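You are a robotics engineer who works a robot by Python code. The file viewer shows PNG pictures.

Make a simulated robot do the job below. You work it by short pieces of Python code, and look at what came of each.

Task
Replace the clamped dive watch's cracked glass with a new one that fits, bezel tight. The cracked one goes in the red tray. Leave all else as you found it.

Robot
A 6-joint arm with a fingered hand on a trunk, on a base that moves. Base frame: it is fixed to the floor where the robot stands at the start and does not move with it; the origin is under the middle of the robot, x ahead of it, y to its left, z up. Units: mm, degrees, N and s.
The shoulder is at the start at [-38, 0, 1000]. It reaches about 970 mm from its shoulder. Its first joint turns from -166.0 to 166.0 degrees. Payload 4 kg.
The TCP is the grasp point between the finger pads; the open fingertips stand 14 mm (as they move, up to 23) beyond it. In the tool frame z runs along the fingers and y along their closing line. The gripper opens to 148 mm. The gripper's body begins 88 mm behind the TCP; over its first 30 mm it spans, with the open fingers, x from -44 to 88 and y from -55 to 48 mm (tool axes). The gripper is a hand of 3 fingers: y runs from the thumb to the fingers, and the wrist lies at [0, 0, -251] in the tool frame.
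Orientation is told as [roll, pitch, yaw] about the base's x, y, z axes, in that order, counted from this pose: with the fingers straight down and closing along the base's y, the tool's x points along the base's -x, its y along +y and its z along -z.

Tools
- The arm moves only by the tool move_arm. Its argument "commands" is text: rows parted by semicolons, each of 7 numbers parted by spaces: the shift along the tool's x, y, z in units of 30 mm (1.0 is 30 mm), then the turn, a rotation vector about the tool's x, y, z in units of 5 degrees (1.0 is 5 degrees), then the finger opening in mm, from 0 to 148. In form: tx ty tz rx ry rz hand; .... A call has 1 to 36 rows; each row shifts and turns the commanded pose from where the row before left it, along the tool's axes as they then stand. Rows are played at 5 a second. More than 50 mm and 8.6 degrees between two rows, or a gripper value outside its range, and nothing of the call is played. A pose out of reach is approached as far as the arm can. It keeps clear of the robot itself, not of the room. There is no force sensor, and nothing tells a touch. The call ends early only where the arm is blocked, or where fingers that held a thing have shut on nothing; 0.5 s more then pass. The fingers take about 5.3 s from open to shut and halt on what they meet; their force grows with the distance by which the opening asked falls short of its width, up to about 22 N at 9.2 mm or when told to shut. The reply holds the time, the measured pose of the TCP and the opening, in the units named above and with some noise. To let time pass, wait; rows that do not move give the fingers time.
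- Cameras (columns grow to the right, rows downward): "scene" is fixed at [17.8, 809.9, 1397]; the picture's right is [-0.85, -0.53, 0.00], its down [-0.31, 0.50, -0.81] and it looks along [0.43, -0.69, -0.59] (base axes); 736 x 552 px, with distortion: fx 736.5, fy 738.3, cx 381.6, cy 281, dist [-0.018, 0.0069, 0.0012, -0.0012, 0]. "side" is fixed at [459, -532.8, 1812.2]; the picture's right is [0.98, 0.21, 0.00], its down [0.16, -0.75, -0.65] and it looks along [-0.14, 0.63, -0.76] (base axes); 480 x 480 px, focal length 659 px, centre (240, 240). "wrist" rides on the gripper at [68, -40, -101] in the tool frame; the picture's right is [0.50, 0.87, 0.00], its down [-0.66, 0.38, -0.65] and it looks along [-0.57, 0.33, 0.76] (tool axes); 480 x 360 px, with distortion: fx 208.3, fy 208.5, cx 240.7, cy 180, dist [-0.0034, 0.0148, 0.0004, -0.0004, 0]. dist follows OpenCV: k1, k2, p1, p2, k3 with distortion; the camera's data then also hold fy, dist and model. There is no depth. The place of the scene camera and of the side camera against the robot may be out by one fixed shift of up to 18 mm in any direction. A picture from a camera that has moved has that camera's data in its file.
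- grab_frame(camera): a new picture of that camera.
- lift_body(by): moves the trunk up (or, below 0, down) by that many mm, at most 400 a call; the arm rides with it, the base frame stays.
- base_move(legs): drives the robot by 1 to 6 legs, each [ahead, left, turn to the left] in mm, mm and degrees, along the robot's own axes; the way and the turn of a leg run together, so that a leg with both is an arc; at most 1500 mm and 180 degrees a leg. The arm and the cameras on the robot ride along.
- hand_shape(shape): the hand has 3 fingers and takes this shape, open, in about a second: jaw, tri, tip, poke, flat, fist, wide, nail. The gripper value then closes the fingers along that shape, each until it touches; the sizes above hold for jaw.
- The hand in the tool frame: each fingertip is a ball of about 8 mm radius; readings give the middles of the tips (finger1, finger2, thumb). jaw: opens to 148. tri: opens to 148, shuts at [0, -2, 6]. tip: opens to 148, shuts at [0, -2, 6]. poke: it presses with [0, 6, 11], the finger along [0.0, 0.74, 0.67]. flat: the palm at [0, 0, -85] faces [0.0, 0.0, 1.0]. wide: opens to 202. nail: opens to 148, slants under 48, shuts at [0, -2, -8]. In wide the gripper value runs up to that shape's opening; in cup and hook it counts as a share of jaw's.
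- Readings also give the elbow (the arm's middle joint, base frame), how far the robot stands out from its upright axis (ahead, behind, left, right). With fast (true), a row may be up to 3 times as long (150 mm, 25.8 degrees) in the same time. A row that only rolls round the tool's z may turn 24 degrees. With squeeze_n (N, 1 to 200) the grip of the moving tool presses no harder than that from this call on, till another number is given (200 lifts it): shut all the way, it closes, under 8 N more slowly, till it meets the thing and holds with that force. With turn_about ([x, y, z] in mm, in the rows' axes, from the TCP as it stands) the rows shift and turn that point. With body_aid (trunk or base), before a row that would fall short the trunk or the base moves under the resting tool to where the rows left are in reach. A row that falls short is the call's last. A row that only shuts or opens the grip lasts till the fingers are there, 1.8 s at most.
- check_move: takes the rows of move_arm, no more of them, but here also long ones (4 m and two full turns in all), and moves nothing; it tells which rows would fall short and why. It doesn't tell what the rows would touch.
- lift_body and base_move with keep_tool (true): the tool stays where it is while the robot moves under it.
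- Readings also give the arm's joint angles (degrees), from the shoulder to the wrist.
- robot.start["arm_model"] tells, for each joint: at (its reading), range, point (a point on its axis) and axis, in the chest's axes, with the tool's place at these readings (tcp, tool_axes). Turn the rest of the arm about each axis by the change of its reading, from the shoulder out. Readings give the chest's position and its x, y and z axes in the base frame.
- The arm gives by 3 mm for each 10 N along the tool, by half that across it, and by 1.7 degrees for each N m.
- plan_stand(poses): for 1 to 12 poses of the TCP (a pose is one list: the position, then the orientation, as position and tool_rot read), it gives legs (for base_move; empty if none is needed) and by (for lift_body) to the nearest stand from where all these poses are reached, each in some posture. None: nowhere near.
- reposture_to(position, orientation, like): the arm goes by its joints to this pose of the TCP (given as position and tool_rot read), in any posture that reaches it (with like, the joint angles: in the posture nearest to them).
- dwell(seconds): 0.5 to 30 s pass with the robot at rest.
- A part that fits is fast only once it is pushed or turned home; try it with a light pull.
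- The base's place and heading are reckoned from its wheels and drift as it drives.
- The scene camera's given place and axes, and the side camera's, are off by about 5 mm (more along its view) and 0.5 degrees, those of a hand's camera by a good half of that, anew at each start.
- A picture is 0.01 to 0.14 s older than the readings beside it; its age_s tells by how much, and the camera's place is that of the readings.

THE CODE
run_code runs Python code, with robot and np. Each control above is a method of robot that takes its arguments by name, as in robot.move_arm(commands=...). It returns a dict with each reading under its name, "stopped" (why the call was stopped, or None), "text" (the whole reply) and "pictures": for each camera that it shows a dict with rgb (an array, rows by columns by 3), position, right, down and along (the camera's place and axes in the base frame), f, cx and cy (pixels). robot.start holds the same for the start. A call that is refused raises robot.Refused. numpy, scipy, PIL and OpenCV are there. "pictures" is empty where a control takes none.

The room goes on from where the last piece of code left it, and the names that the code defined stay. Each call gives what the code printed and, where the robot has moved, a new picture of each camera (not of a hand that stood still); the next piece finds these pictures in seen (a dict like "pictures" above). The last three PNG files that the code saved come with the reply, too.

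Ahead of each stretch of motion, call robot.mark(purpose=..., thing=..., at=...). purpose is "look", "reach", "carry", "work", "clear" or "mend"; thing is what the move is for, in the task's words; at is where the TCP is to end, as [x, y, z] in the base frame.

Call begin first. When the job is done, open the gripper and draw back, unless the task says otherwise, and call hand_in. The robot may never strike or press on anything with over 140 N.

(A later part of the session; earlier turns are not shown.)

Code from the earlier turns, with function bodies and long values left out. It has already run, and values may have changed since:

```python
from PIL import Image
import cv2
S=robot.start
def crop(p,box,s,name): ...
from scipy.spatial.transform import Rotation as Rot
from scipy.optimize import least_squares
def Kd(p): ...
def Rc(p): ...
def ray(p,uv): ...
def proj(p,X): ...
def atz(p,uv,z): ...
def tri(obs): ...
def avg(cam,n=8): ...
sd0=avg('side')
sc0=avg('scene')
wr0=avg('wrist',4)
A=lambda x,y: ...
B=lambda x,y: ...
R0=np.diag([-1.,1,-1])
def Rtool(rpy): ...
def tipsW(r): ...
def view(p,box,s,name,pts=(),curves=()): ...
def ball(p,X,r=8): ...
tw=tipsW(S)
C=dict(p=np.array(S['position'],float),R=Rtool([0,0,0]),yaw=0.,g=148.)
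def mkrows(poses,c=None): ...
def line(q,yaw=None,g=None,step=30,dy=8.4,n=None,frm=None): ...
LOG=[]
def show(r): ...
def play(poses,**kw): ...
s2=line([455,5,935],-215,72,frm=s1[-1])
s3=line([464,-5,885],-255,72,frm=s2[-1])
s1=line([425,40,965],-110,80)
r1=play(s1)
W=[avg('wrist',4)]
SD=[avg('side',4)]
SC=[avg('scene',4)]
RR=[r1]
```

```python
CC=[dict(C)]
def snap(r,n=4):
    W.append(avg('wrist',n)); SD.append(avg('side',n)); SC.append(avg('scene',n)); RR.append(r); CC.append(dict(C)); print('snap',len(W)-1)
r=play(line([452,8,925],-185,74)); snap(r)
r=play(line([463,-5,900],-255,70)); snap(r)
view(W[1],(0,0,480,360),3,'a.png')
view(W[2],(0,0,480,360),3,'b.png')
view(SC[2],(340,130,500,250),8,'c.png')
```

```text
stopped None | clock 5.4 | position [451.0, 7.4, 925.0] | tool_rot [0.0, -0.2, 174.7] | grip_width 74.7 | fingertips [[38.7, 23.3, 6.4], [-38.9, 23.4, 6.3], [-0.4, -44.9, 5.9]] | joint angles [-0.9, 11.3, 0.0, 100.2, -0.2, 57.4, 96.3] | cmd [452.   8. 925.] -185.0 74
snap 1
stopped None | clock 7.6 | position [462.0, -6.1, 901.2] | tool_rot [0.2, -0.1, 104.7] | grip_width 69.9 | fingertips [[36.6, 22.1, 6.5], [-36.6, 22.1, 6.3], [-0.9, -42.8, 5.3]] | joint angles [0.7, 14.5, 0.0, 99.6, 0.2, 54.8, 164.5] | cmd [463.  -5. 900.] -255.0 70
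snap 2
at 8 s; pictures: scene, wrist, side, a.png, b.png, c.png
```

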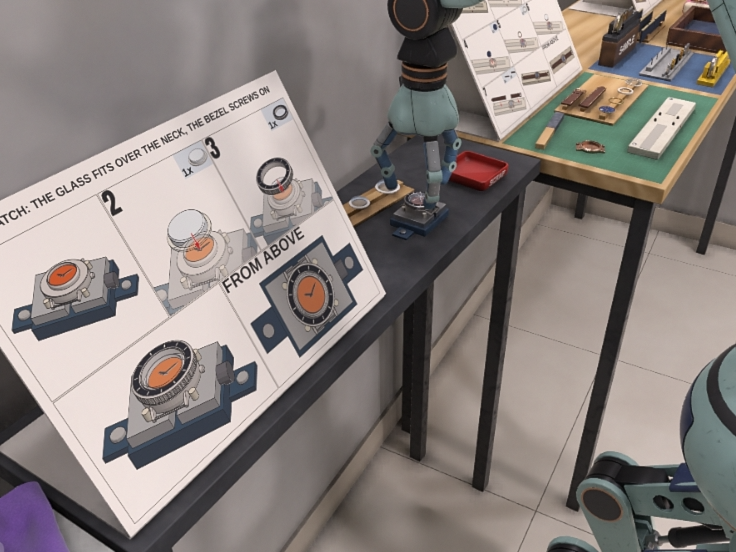

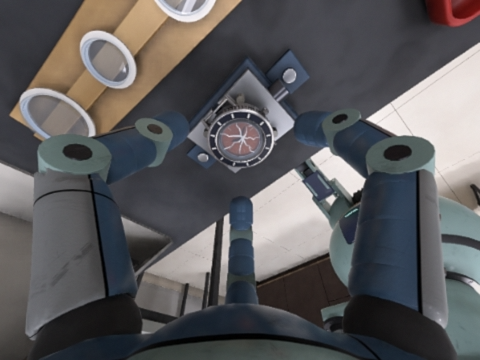

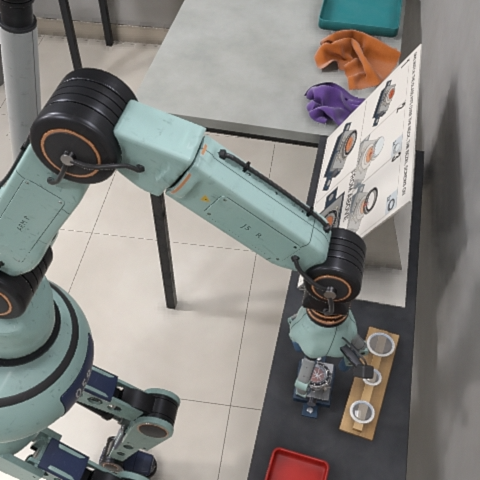

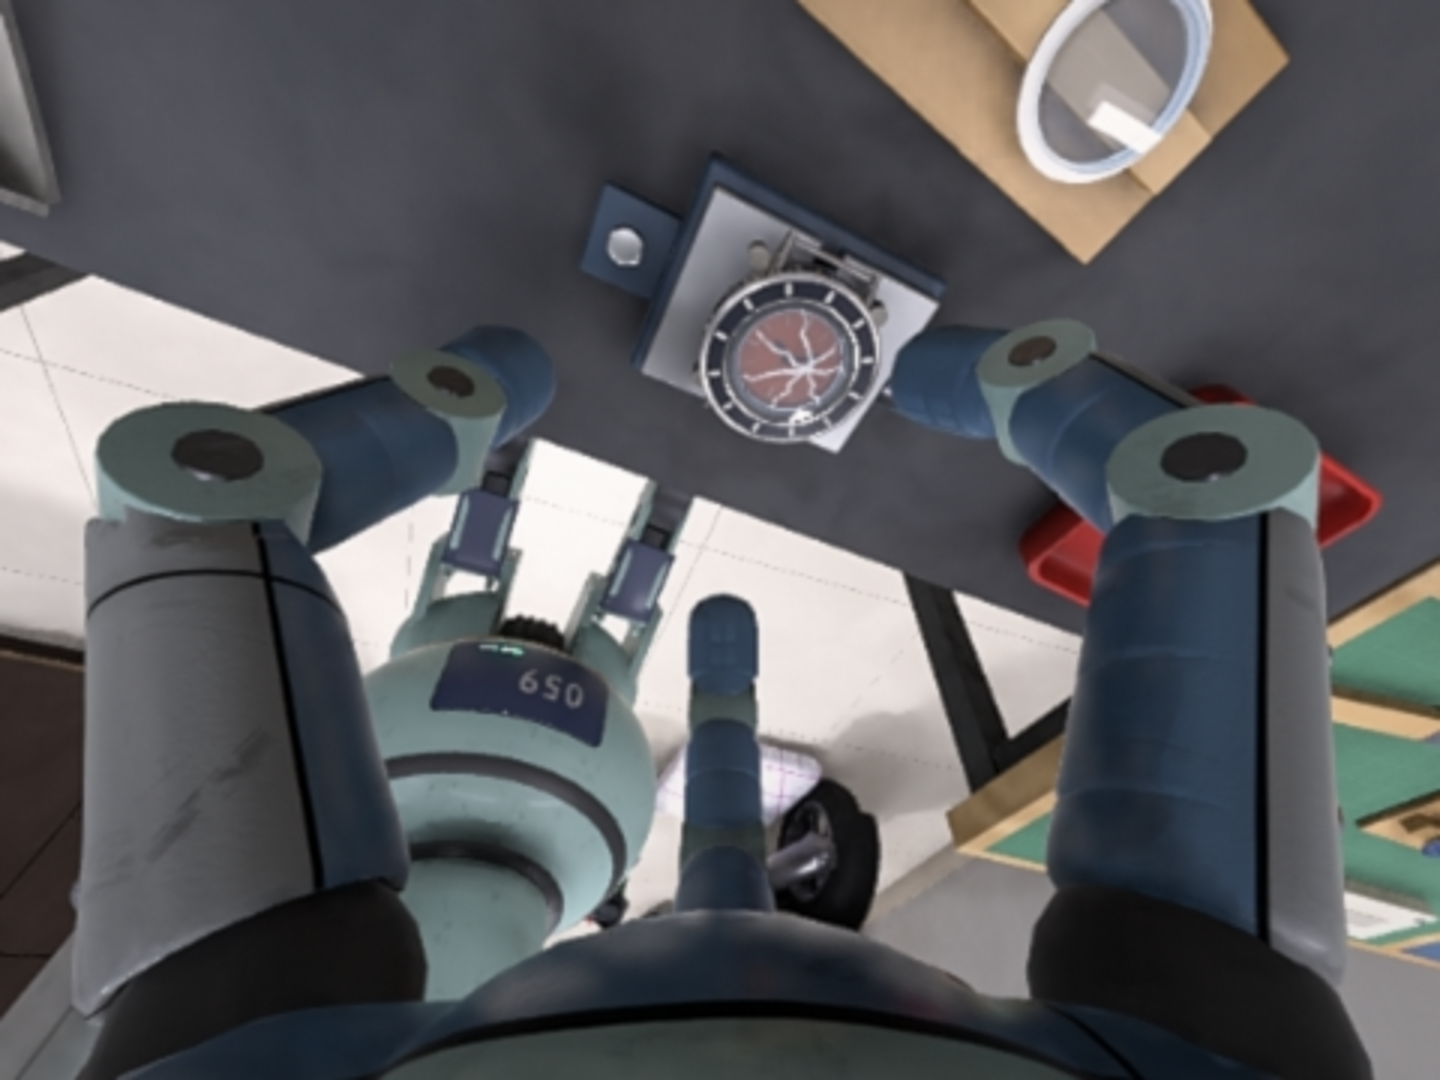

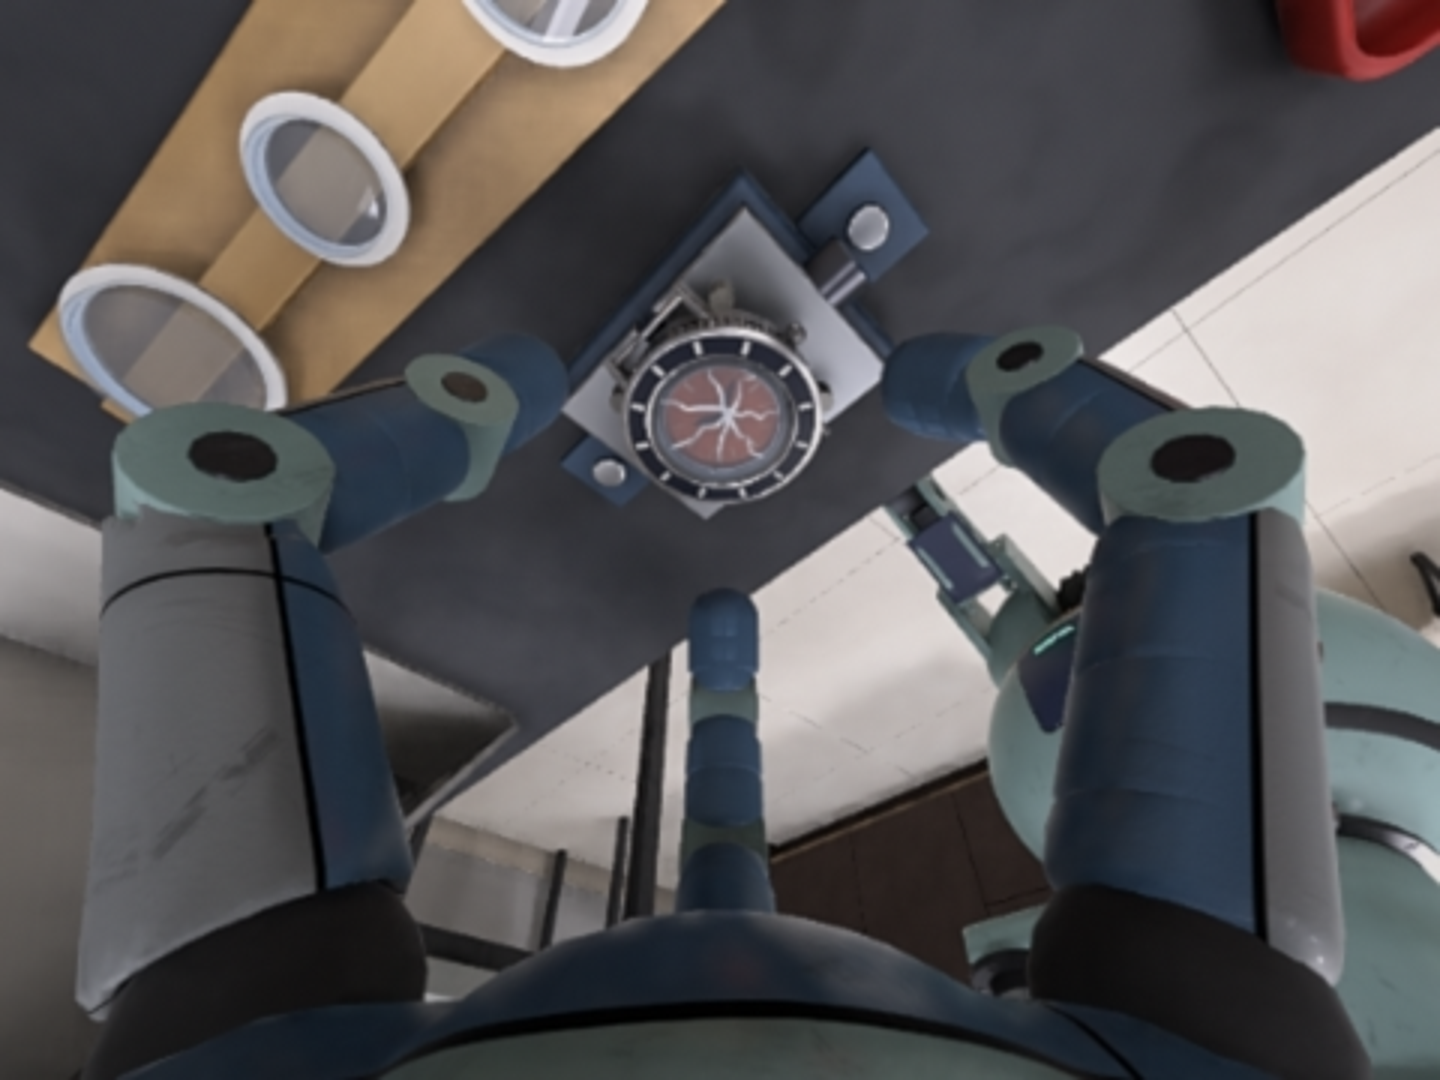

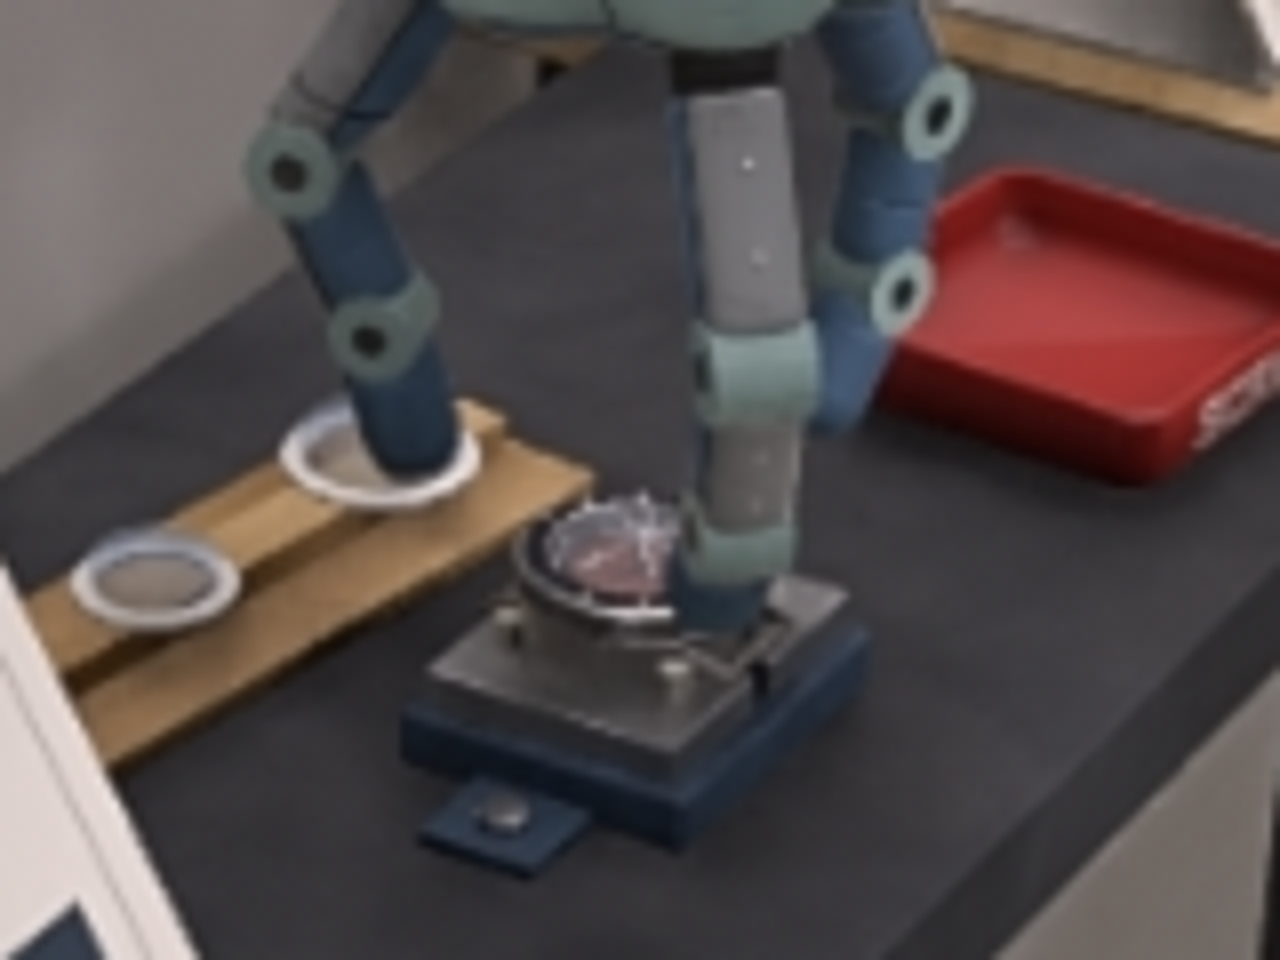

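```python
view(W[0],(225,80,345,200),10,'a.png')
view(W[1],(185,40,325,160),10,'b.png')
view(W[2],(180,40,320,180),10,'c.png')
for w,r,c in zip(W,RR,CC): print(c['R'].T@(w['position']-c['p']),Rtool(r['tool_rot']).T@(w['position']-r['position']),(Rc(w)@c['R'])[2]*100,r['robot x, y, heading'],r['chest position'])
```

```text
[  66.85  -40.29 -101.1 ] [  67.35  -40.56 -100.89] [-56.3   32.34  76.06] [0.9, 1.7, -0.1] [-67.2, -1.1, 1006.9]
[ 67.62 -37.13 -99.8 ] [  68.02  -38.18 -100.04] [-56.95  32.51  75.5 ] [0.9, 1.7, -0.1] [-67.3, -1.0, 1006.9]
[  69.05  -38.64 -100.8 ] [ 67.87 -39.9  -99.86] [-56.88  32.63  75.5 ] [0.9, 1.7, -0.1] [-67.3, -1.0, 1006.9]
at 8 s; pictures: a.png, b.png, c.png
```

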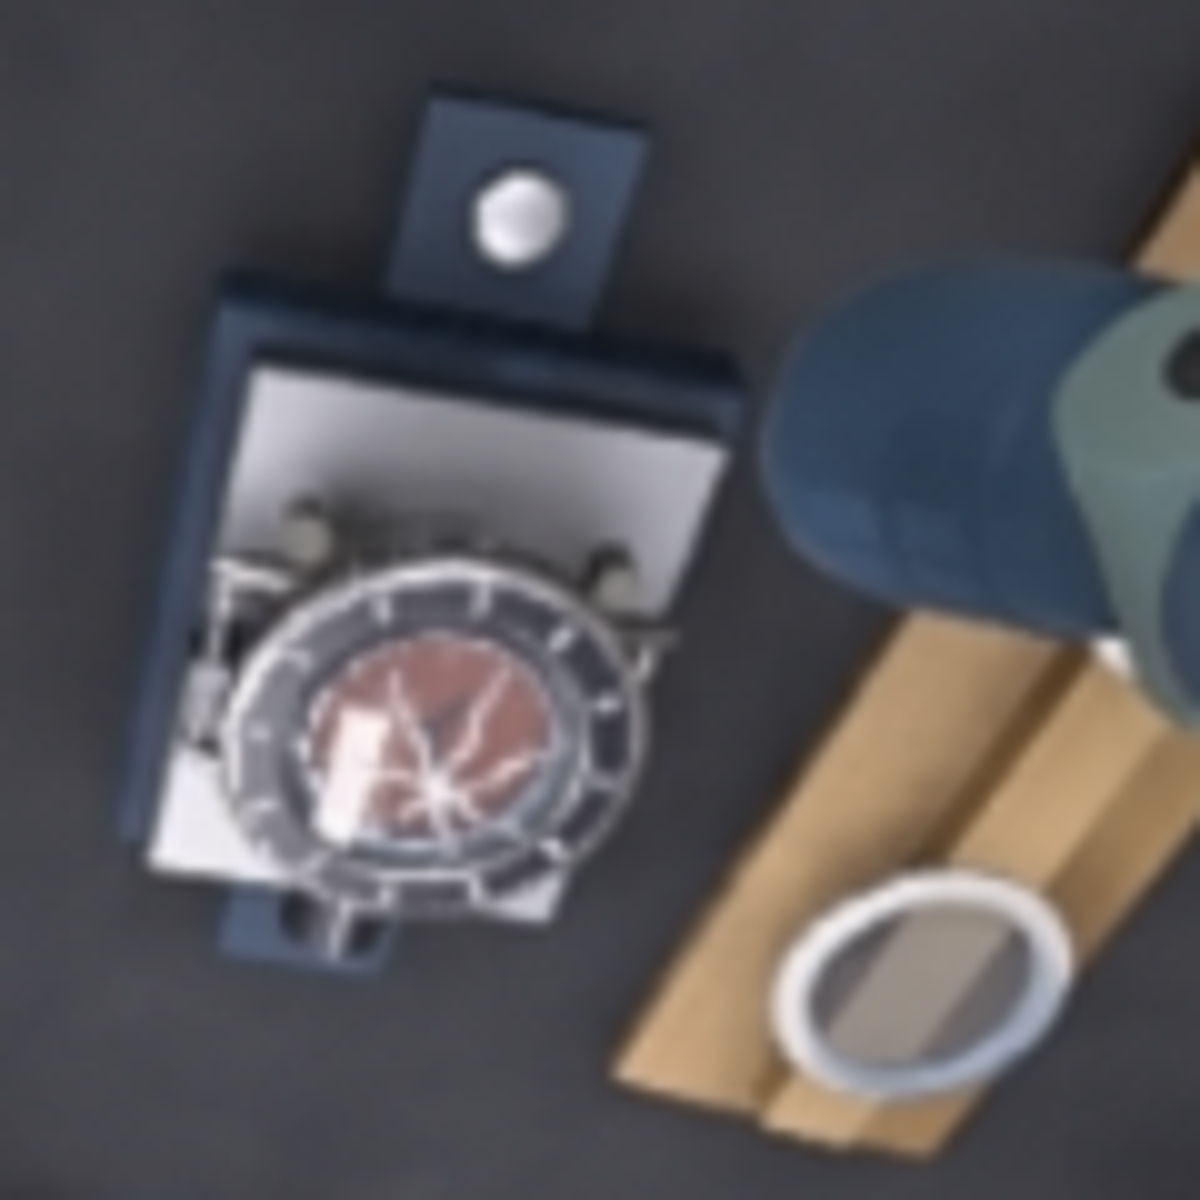

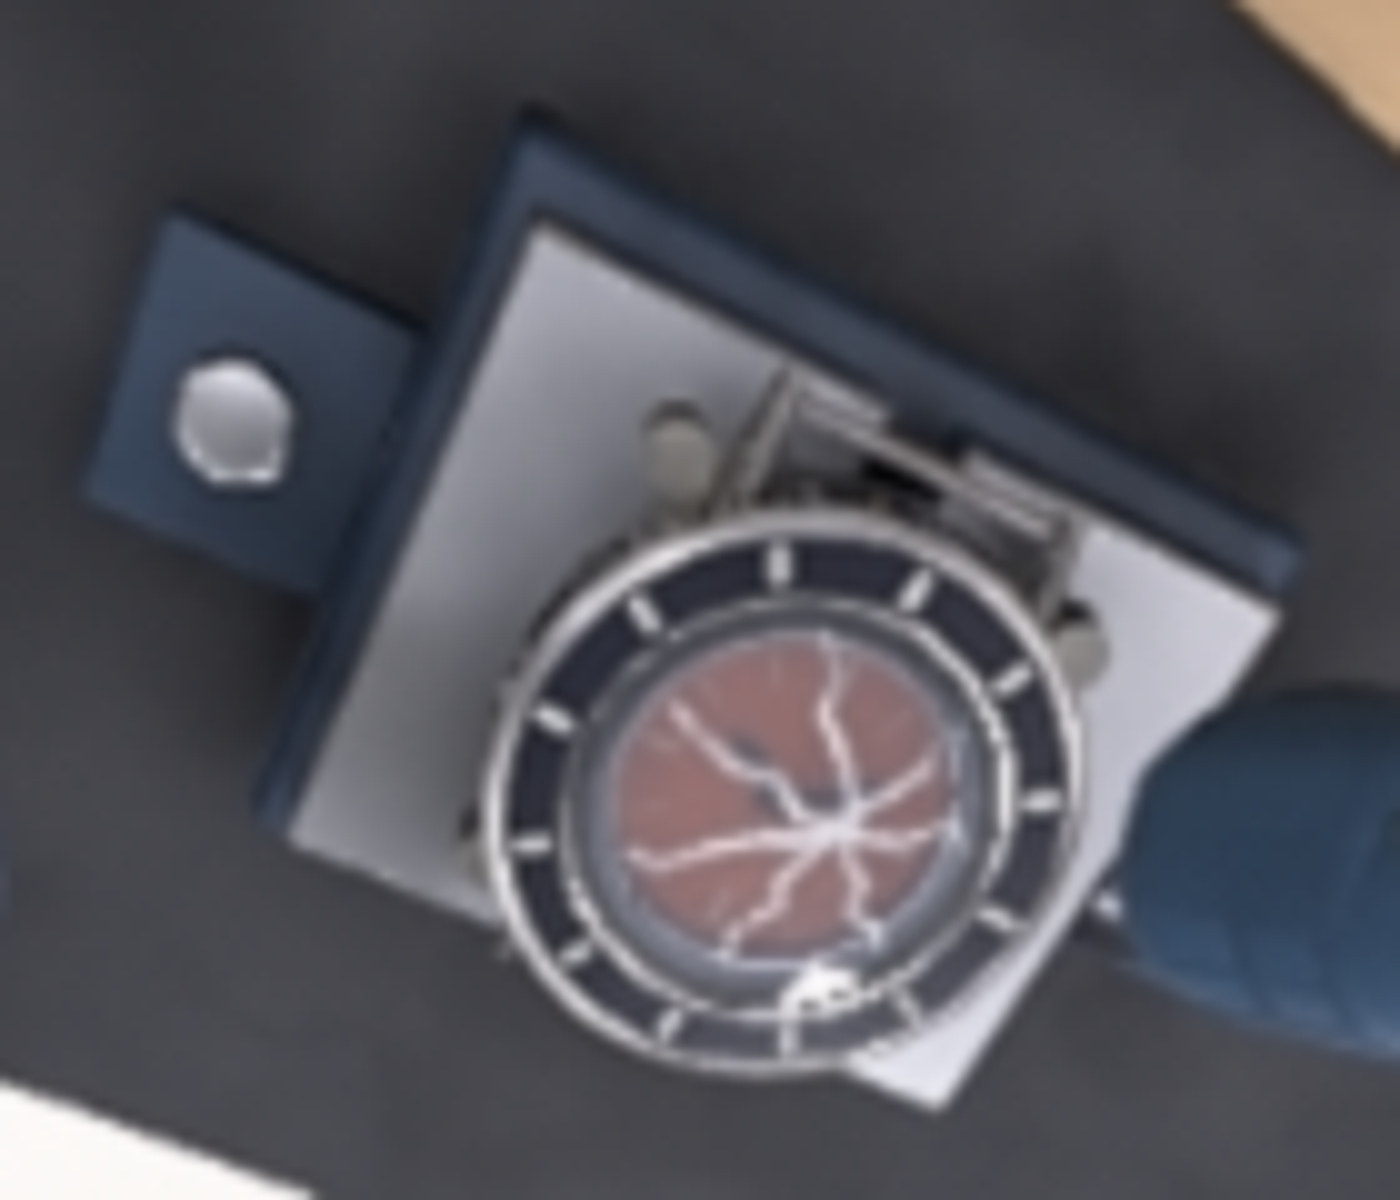

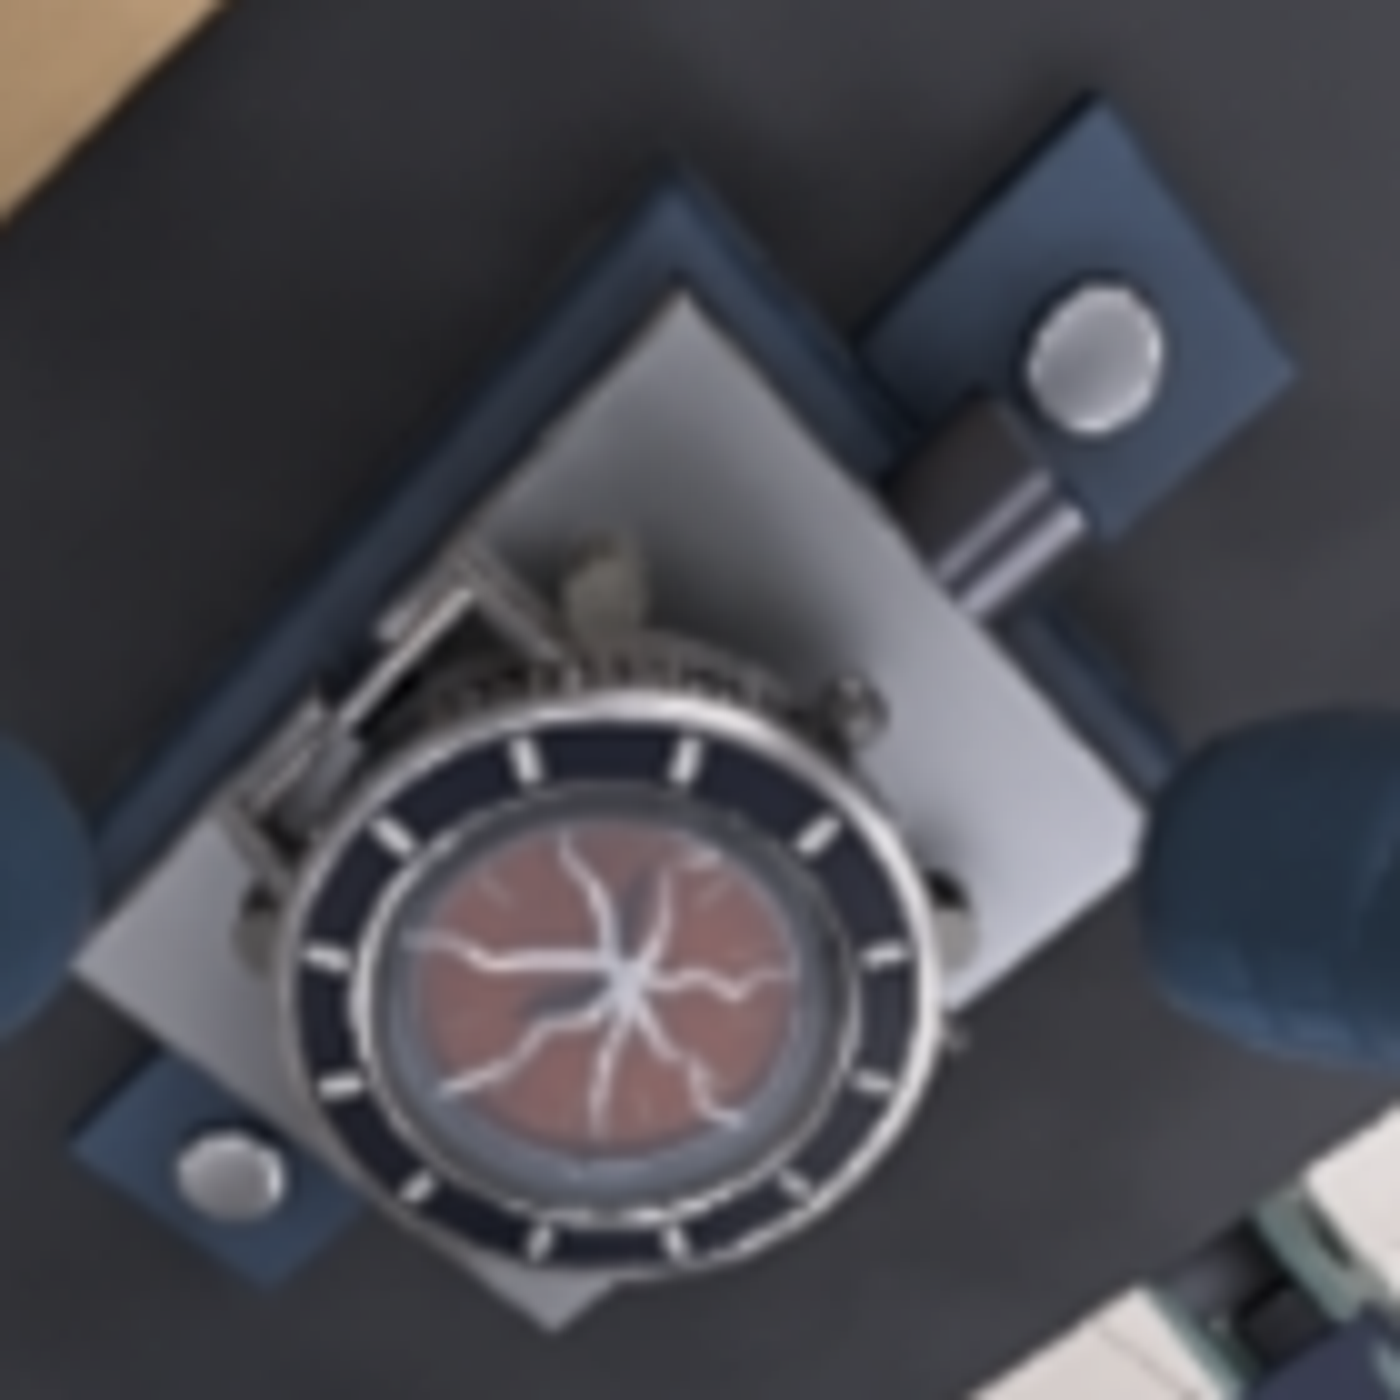

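```python
def U(box,s): return lambda x,y:np.array([box[0]+(x+.5)/s-.5,box[1]+(y+.5)/s-.5])
u0,u1,u2,f3=U((225,80),10),U((185,40),10),U((180,40),10),U((0,0),3)
OBS=[]
def add(i,u,**kw):
    for k,v in kw.items(): OBS.append((i,k,u(*v)))
add(0,u0,boltP=(520,218),pmp=(256,367),ppp=(729,448),pmm=(148,862),ppm=(549,919),crack=(440,795),pinpp=(612,585),bmm=(613,1076),bpm=(932,1157),emp=(432,98),epp=(650,137))
add(1,u1,boltP=(234,422),ppp=(538,226),ppm=(1283,611),pmp=(288,843),pmm=(940,1110),crack=(838,830),pinpp=(676,455),pinpm=(1078,655),epp=(175,215),emp=(83,490))
add(1,f3,bmm=(1087,263),bpm=(1290,58))
add(2,u2,boltP=(231,1177),ppm=(684,288),ppp=(72,962),pmp=(553,1333),crack=(628,980),pinpm=(603,598),pinpp=(265,942),epp=(72,1148),emp=(270,1293))
add(0,f3,bpp=(1324,130)); add(2,f3,bpp=(28,346))
TK={0:[u0(*a) for a in [(382,607),(481,600),(563,638),(604,703),(599,781),(553,850),(477,887),(387,895),(258,808),(254,734),(297,660)]],
1:[u1(*a) for a in [(779,566),(917,590),(1011,681),(1040,801),(998,918),(906,1003),(788,1038),(668,1025),(574,955),(531,843),(553,718),(643,614)]],
2:[u2(*a) for a in [(526,760),(685,760),(819,836),(881,954),(871,1082),(795,1188),(675,1243),(540,1243),(418,1190),(341,1085),(327,957),(392,836)]]}
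TI={}
for i in TK:
    X=np.array([atz(W[i],u,873) for u in TK[i]]); c=X.mean(0); a=np.degrees(np.arctan2(X[:,1]-c[1],X[:,0]-c[0])); print(c,a.round()); TI[i]=np.round(a/30)
allW=[(wr0,S)]+list(zip(W,RR))
t_he0=np.mean([Rtool(r['tool_rot']).T@(w['position']-r['position']) for w,r in allW],0)
R_he0=Rot.from_matrix([Rc(w)@Rtool(r['tool_rot']) for w,r in allW]).mean().as_matrix()
print(t_he0,R_he0*100)
def camof(p,R,he,w):
    q=dict(w); Rh=Rot.from_rotvec(he[3:],degrees=True).as_matrix()@R_he0
    q['position']=p+R@(t_he0+R_he0.T@he[:3]); M=Rh@R.T; q['right'],q['down'],q['along']=M; return q
def pose0(i):
    w,r,c=W[i],RR[i],CC[i]
    R=Rot.from_matrix([Rtool(r['tool_rot']),(R_he0.T@Rc(w)).T,c['R']]).mean().as_matrix()
    return (np.array(r['position'])+w['position']-R@t_he0)/2,R
def BA():
    names=sorted({k for _,k,_ in OBS}); vs=sorted({i for i,_,_ in OBS}); P0={i:pose0(i) for i in vs}
    X0=[tri([(W[i],u) for i,k,u in OBS if k==n])[0] for n in names]
    x0=np.r_[np.zeros(6),463,-5,873,20,0,np.zeros(6*len(vs)),np.ravel(X0)]
    def un(x):
        he=x[:6];b=x[6:11];d=x[11:11+6*len(vs)].reshape(-1,6);X=dict(zip(names,x[11+6*len(vs):].reshape(-1,3)))
        cams={i:camof(P0[i][0]+e[:3],Rot.from_rotvec(e[3:],degrees=True).as_matrix()@P0[i][1],he,W[i]) for i,e in zip(vs,d)}
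        return he,b,d,X,cams
    def f(x):
        he,b,d,X,cams=un(x)
        res=[he/[2,2,4,.35,.35,.35],(d/[.4,.4,.4,.1,.1,.1]).ravel()]
        for i,k,u in OBS: res.append((proj(cams[i],X[k])[0]-u)/(.5 if k[0] in 'be' or k[:3]=='pin' else .3))
        for i in TK:
            a=np.radians(TI[i]*30+b[4]);res.append(((proj(cams[i],b[:3]+b[3]*np.c_[np.cos(a),np.sin(a),0*a])-TK[i])/.25).ravel())
        zs=np.array([X[k][2] for k in('ppp','ppm','pmp','pmm')]);res.append((zs-zs.mean())/.1)
        zs=np.array([X[k][2] for k in('bpp','bpm','bmm')]);res.append((zs-zs.mean())/.3)
        return np.concatenate(res)
    s=least_squares(f,x0,loss='soft_l1'); sg=np.sqrt(np.diag(np.linalg.inv(s.jac.T@s.jac)))
    he,b,d,X,cams=un(s.x); print('rms',np.sqrt(np.mean(s.fun**2)),'he',he,sg[:6],'bezel',b,sg[6:11]);print(d)
    for k in X: print(k,X[k])
    return he,b,X,cams
he,bz,XP,cams=BA()
```

```text
[462.18  -3.58 873.  ] [ 124.   92.   59.   28.   -4.  -35.  -63.  -92. -147. -174.  156.]
[464.45  -6.51 873.  ] [  30.   -0.  -30.  -60.  -90. -120. -150.  180.  150.  120.   90.   60.]
[465.17  -7.91 873.  ] [ -30.  -60.  -90. -119. -150.  180.  150.  120.   90.   60.   30.   -0.]
[  68.38  -39.68 -100.58] [[ 50.09  86.55   0.02]
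 [-65.52  37.94 -65.33]
 [-56.55  32.71  75.71]]
rms 0.5044293644714883 he [ 0.19  0.74  2.9   0.03 -0.12 -0.18] [0.81 2.03 3.07 0.19 0.25 0.3 ] bezel [463.18  -7.25 872.3   19.65  -0.11] [0.48 0.39 3.29 0.3  0.39]
[[-0.07 -0.1   0.04 -0.05 -0.01 -0.01]
 [ 0.21  0.03  0.15  0.   -0.01  0.01]
 [-0.12  0.07 -0.21 -0.03 -0.01  0.  ]]
bmm [512.86 -77.34 840.88]
boltP [463.35  41.28 841.47]
bpm [564.48 -84.63 840.94]
bpp [593.7  115.1  840.95]
crack [464.98 -11.09 873.65]
emp [451.62  51.06 838.85]
epp [474.97  50.65 838.74]
pinpm [480.98 -25.01 860.91]
pinpp [480.81  10.52 860.38]
pmm [437.07 -40.24 854.65]
pmp [437.01  25.79 854.67]
ppm [489.35 -40.6  854.63]
ppp [489.19  25.54 854.65]
at 8 s; pictures: none, as the robot has not moved
```

```python
def circ(c,r,z=None):
    t=np.linspace(0,2*np.pi,73); return np.c_[c[0]+r*np.cos(t),c[1]+r*np.sin(t),0*t+(c[2] if z is None else z)]
def tipsT(g): 
    r=g/2+8; return np.array([[r*.866,r*.5,6],[-r*.866,r*.5,6],[0,-r,6]])
p,R=pose0(2); tw=p+tipsT(70)@R.T
c2=camof(p,R,he,W[2])
view(c2,(130,90,370,250),6,'a.png',tw,[ball(c2,t) for t in tw]+[circ(bz,23.5,871.3),circ(bz,23.5,865)])
# scene camera tied to the same points
us=U((340,130),8)
so={'boltP':us(503,812),'ppp':us(428,670),'pmp':us(675,751),'pmm':us(849,592),'emp':us(527,868),'epp':us(417,833),'bmm':us(596,472),'pinpp':us(507,617),'crack':us(645,535)}
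def adj(p,x):
    q=dict(p); q['position']=p['position']+x[:3]; q['right'],q['down'],q['along']=Rot.from_rotvec(x[3:],degrees=True).as_matrix()@Rc(p); return q
s=least_squares(lambda x:np.r_[x/[6,6,6,.4,.4,.4],np.ravel([(proj(adj(sc0,x),XP[k])[0]-u)/.3 for k,u in so.items()])],np.zeros(6)); xsc=s.x; print(xsc,s.fun)
q=adj(SC[2],xsc)
view(q,(360,150,460,245),12,'b.png',tw,[ball(q,t) for t in tw]+[circ(bz,23.5,871.3),circ(bz,23.5,865)])
p,R=pose0(0); tw=p+tipsT(80)@R.T; q=adj(SC[0],xsc)
view(q,(370,130,480,245),12,'c.png',tw,[ball(q,t) for t in tw])
```

```text
[-5.58  4.04  3.05 -0.03 -0.03  0.07] [-0.93  0.67  0.51 -0.08 -0.09  0.19 -0.73  0.19 -1.38  0.29  0.01  0.44
  0.75  0.92  1.04  0.35  0.51 -1.04 -0.34 -0.23  0.24  1.36 -0.12 -2.28]
at 8 s; pictures: a.png, b.png, c.png
```

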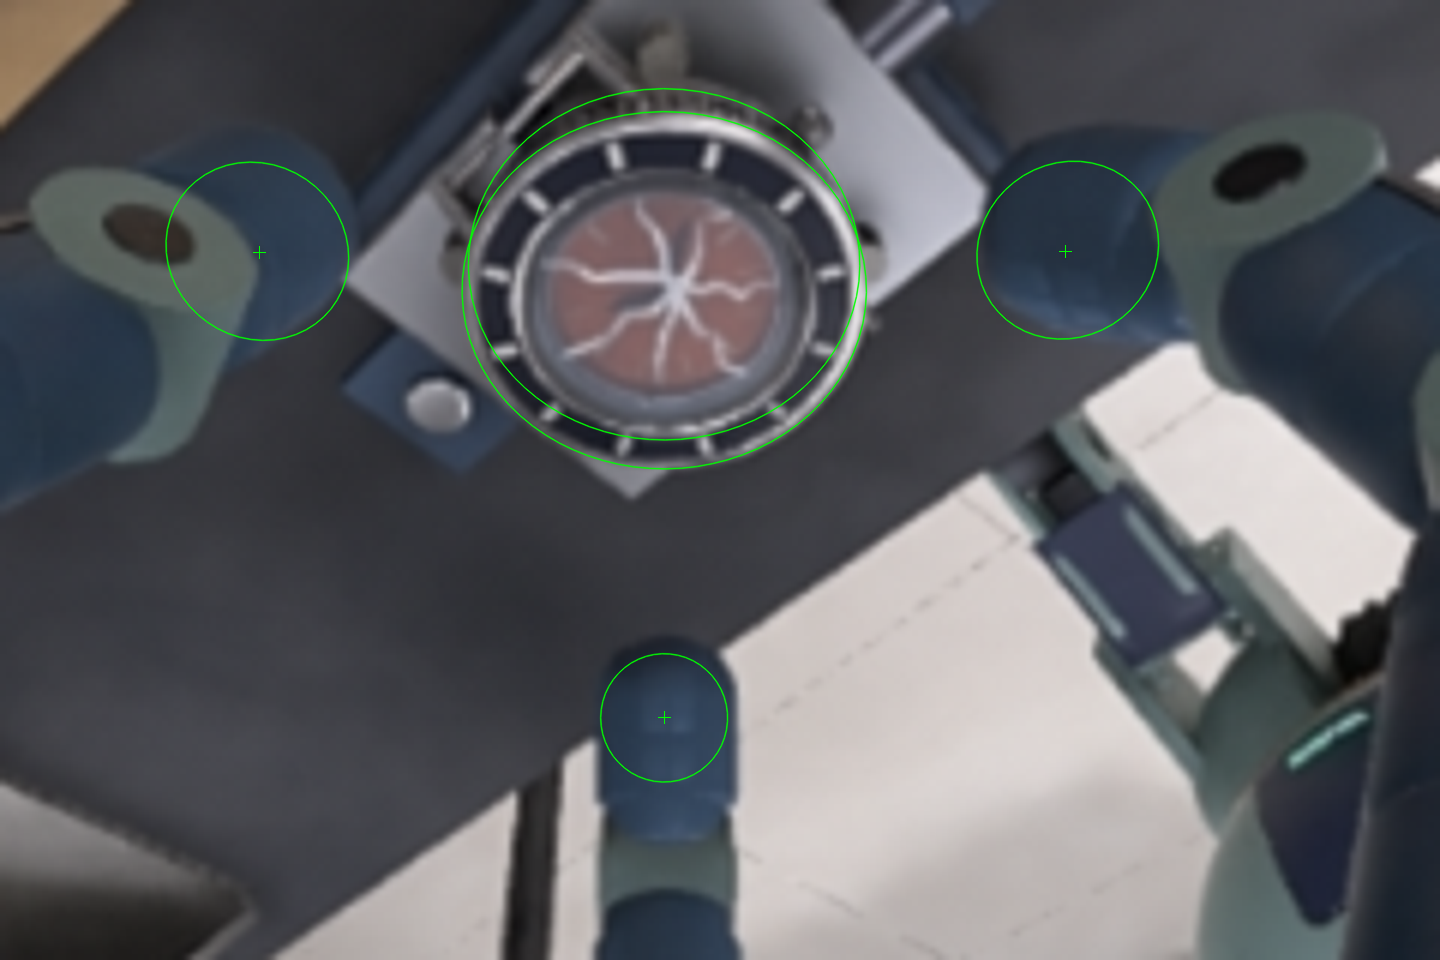

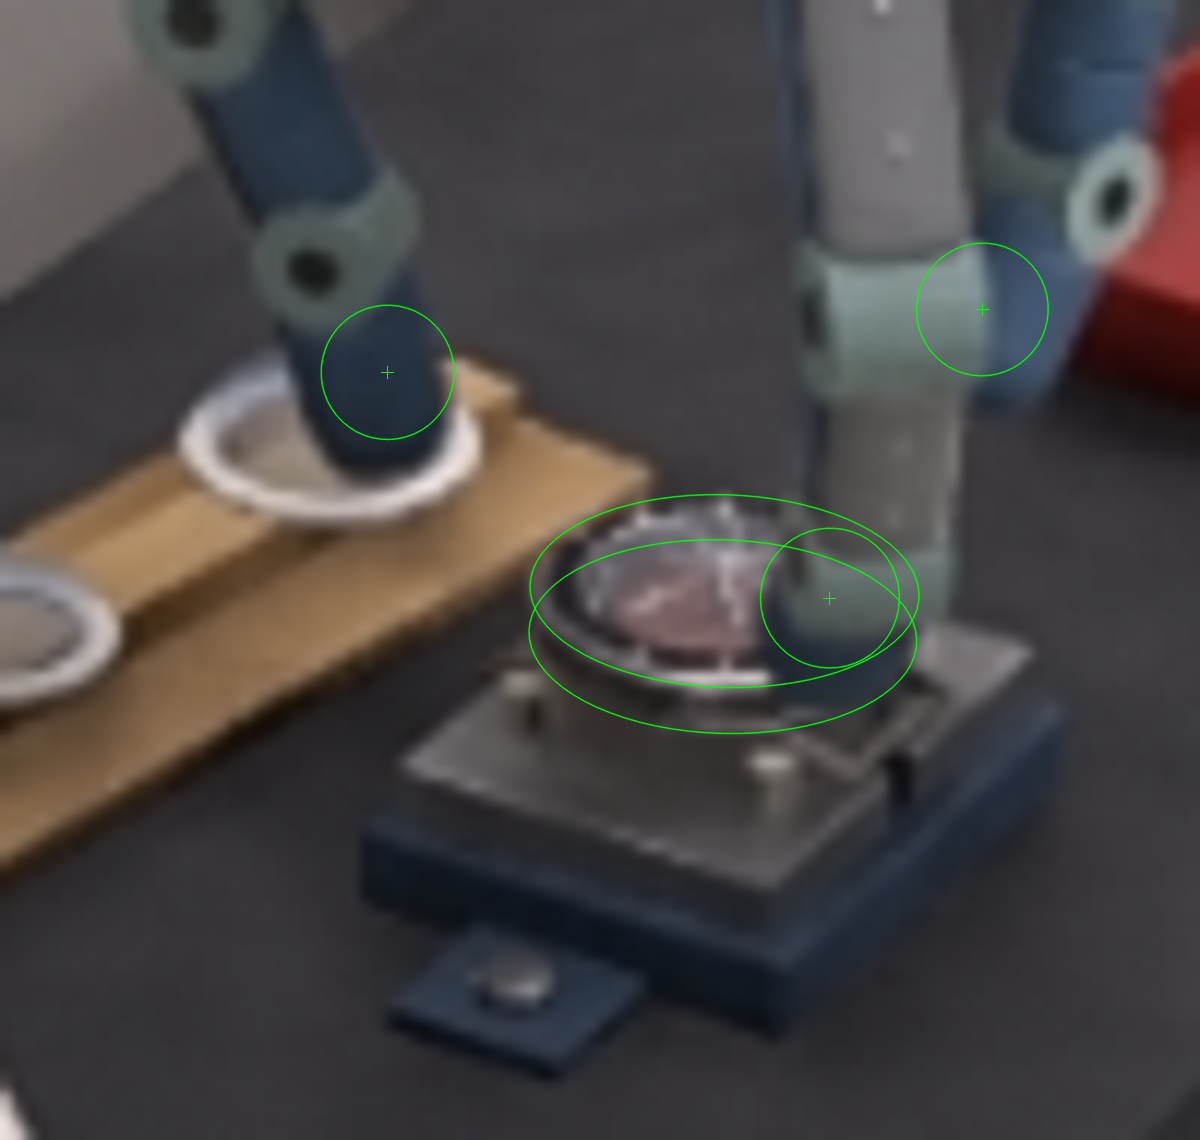

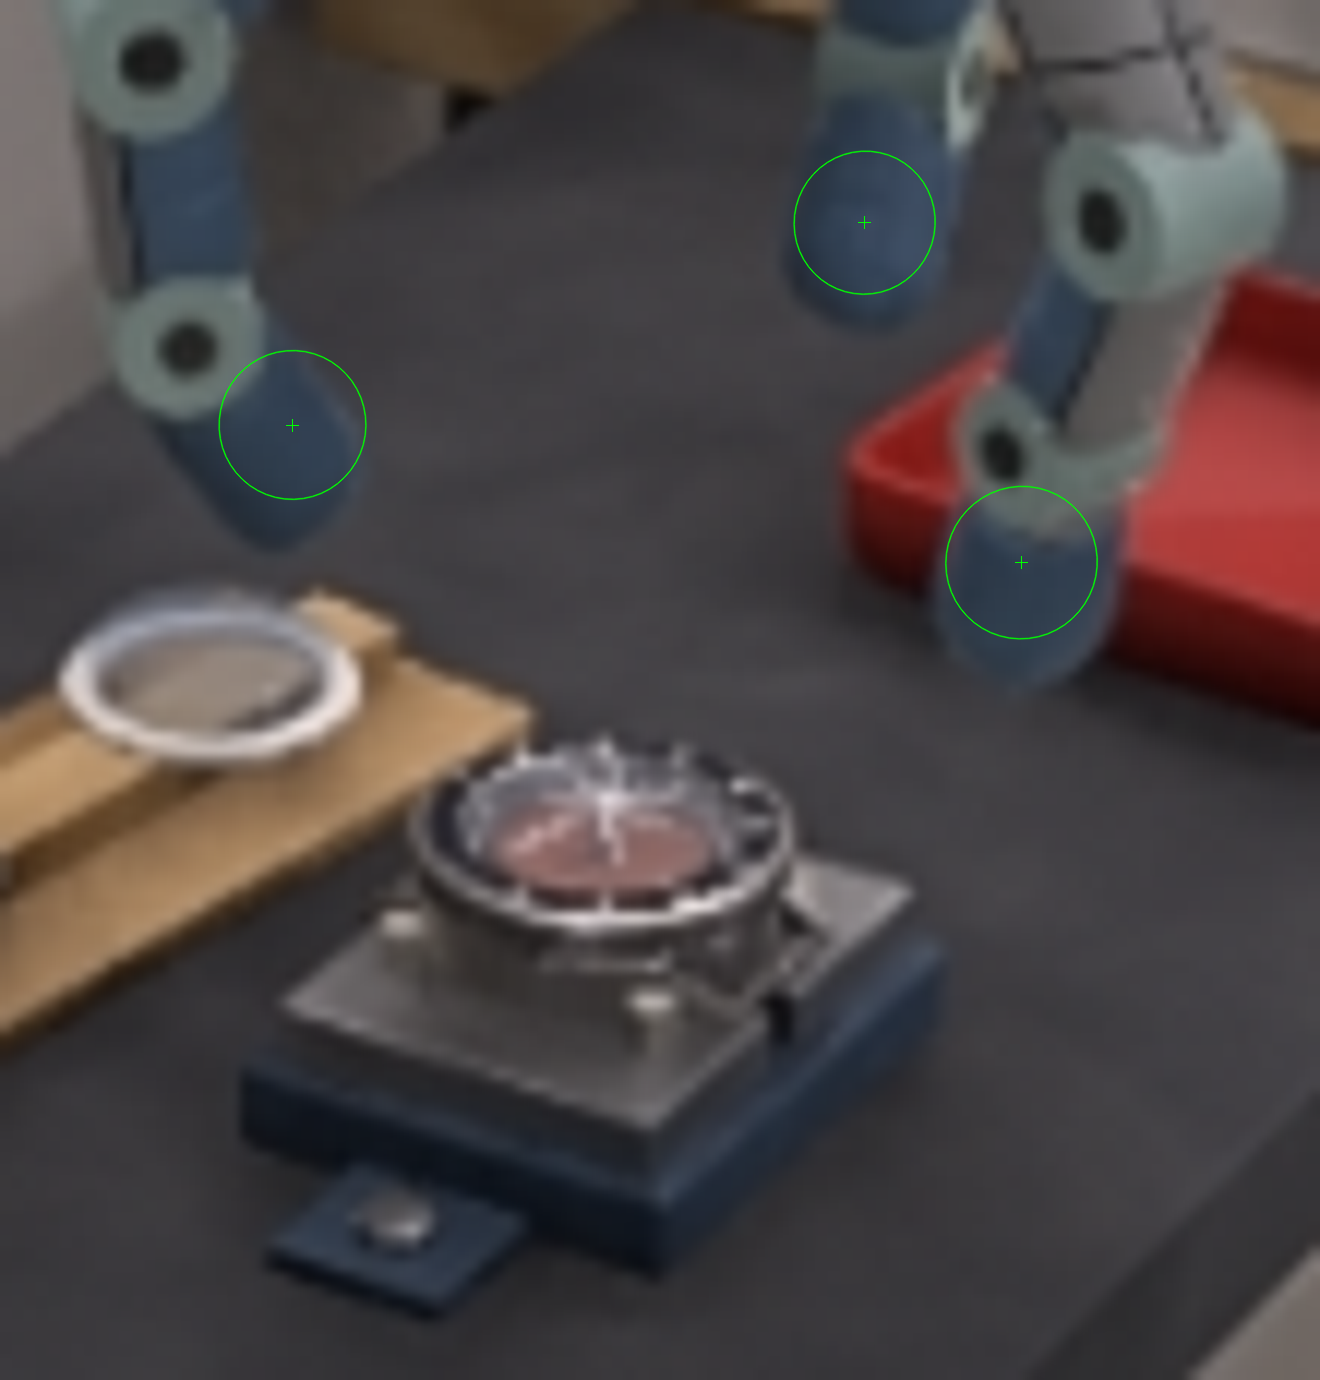

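```python
def tile(items,s,name,cols=2):
    ims=[Image.fromarray(np.clip(p['rgb'],0,255).astype(np.uint8)).crop(b).resize(((b[2]-b[0])*s,(b[3]-b[1])*s),Image.BICUBIC) for p,b in items]
    w,h=ims[0].size; o=Image.new('RGB',(w*cols,h*((len(ims)+cols-1)//cols)))
    for i,m in enumerate(ims): o.paste(m,(w*(i%cols),h*(i//cols)))
    o.save(name)
tile([(sd0,(242,20,302,80)),(SD[0],(288,195,348,255)),(SD[1],(300,240,360,300)),(SD[2],(305,258,365,318))],10,'a.png')
view(sd0,(280,320,410,450),10,'b.png')
view(SC[0],(330,90,520,250),8,'c.png')
```

```text
at 8 s; pictures: a.png, b.png, c.png
```

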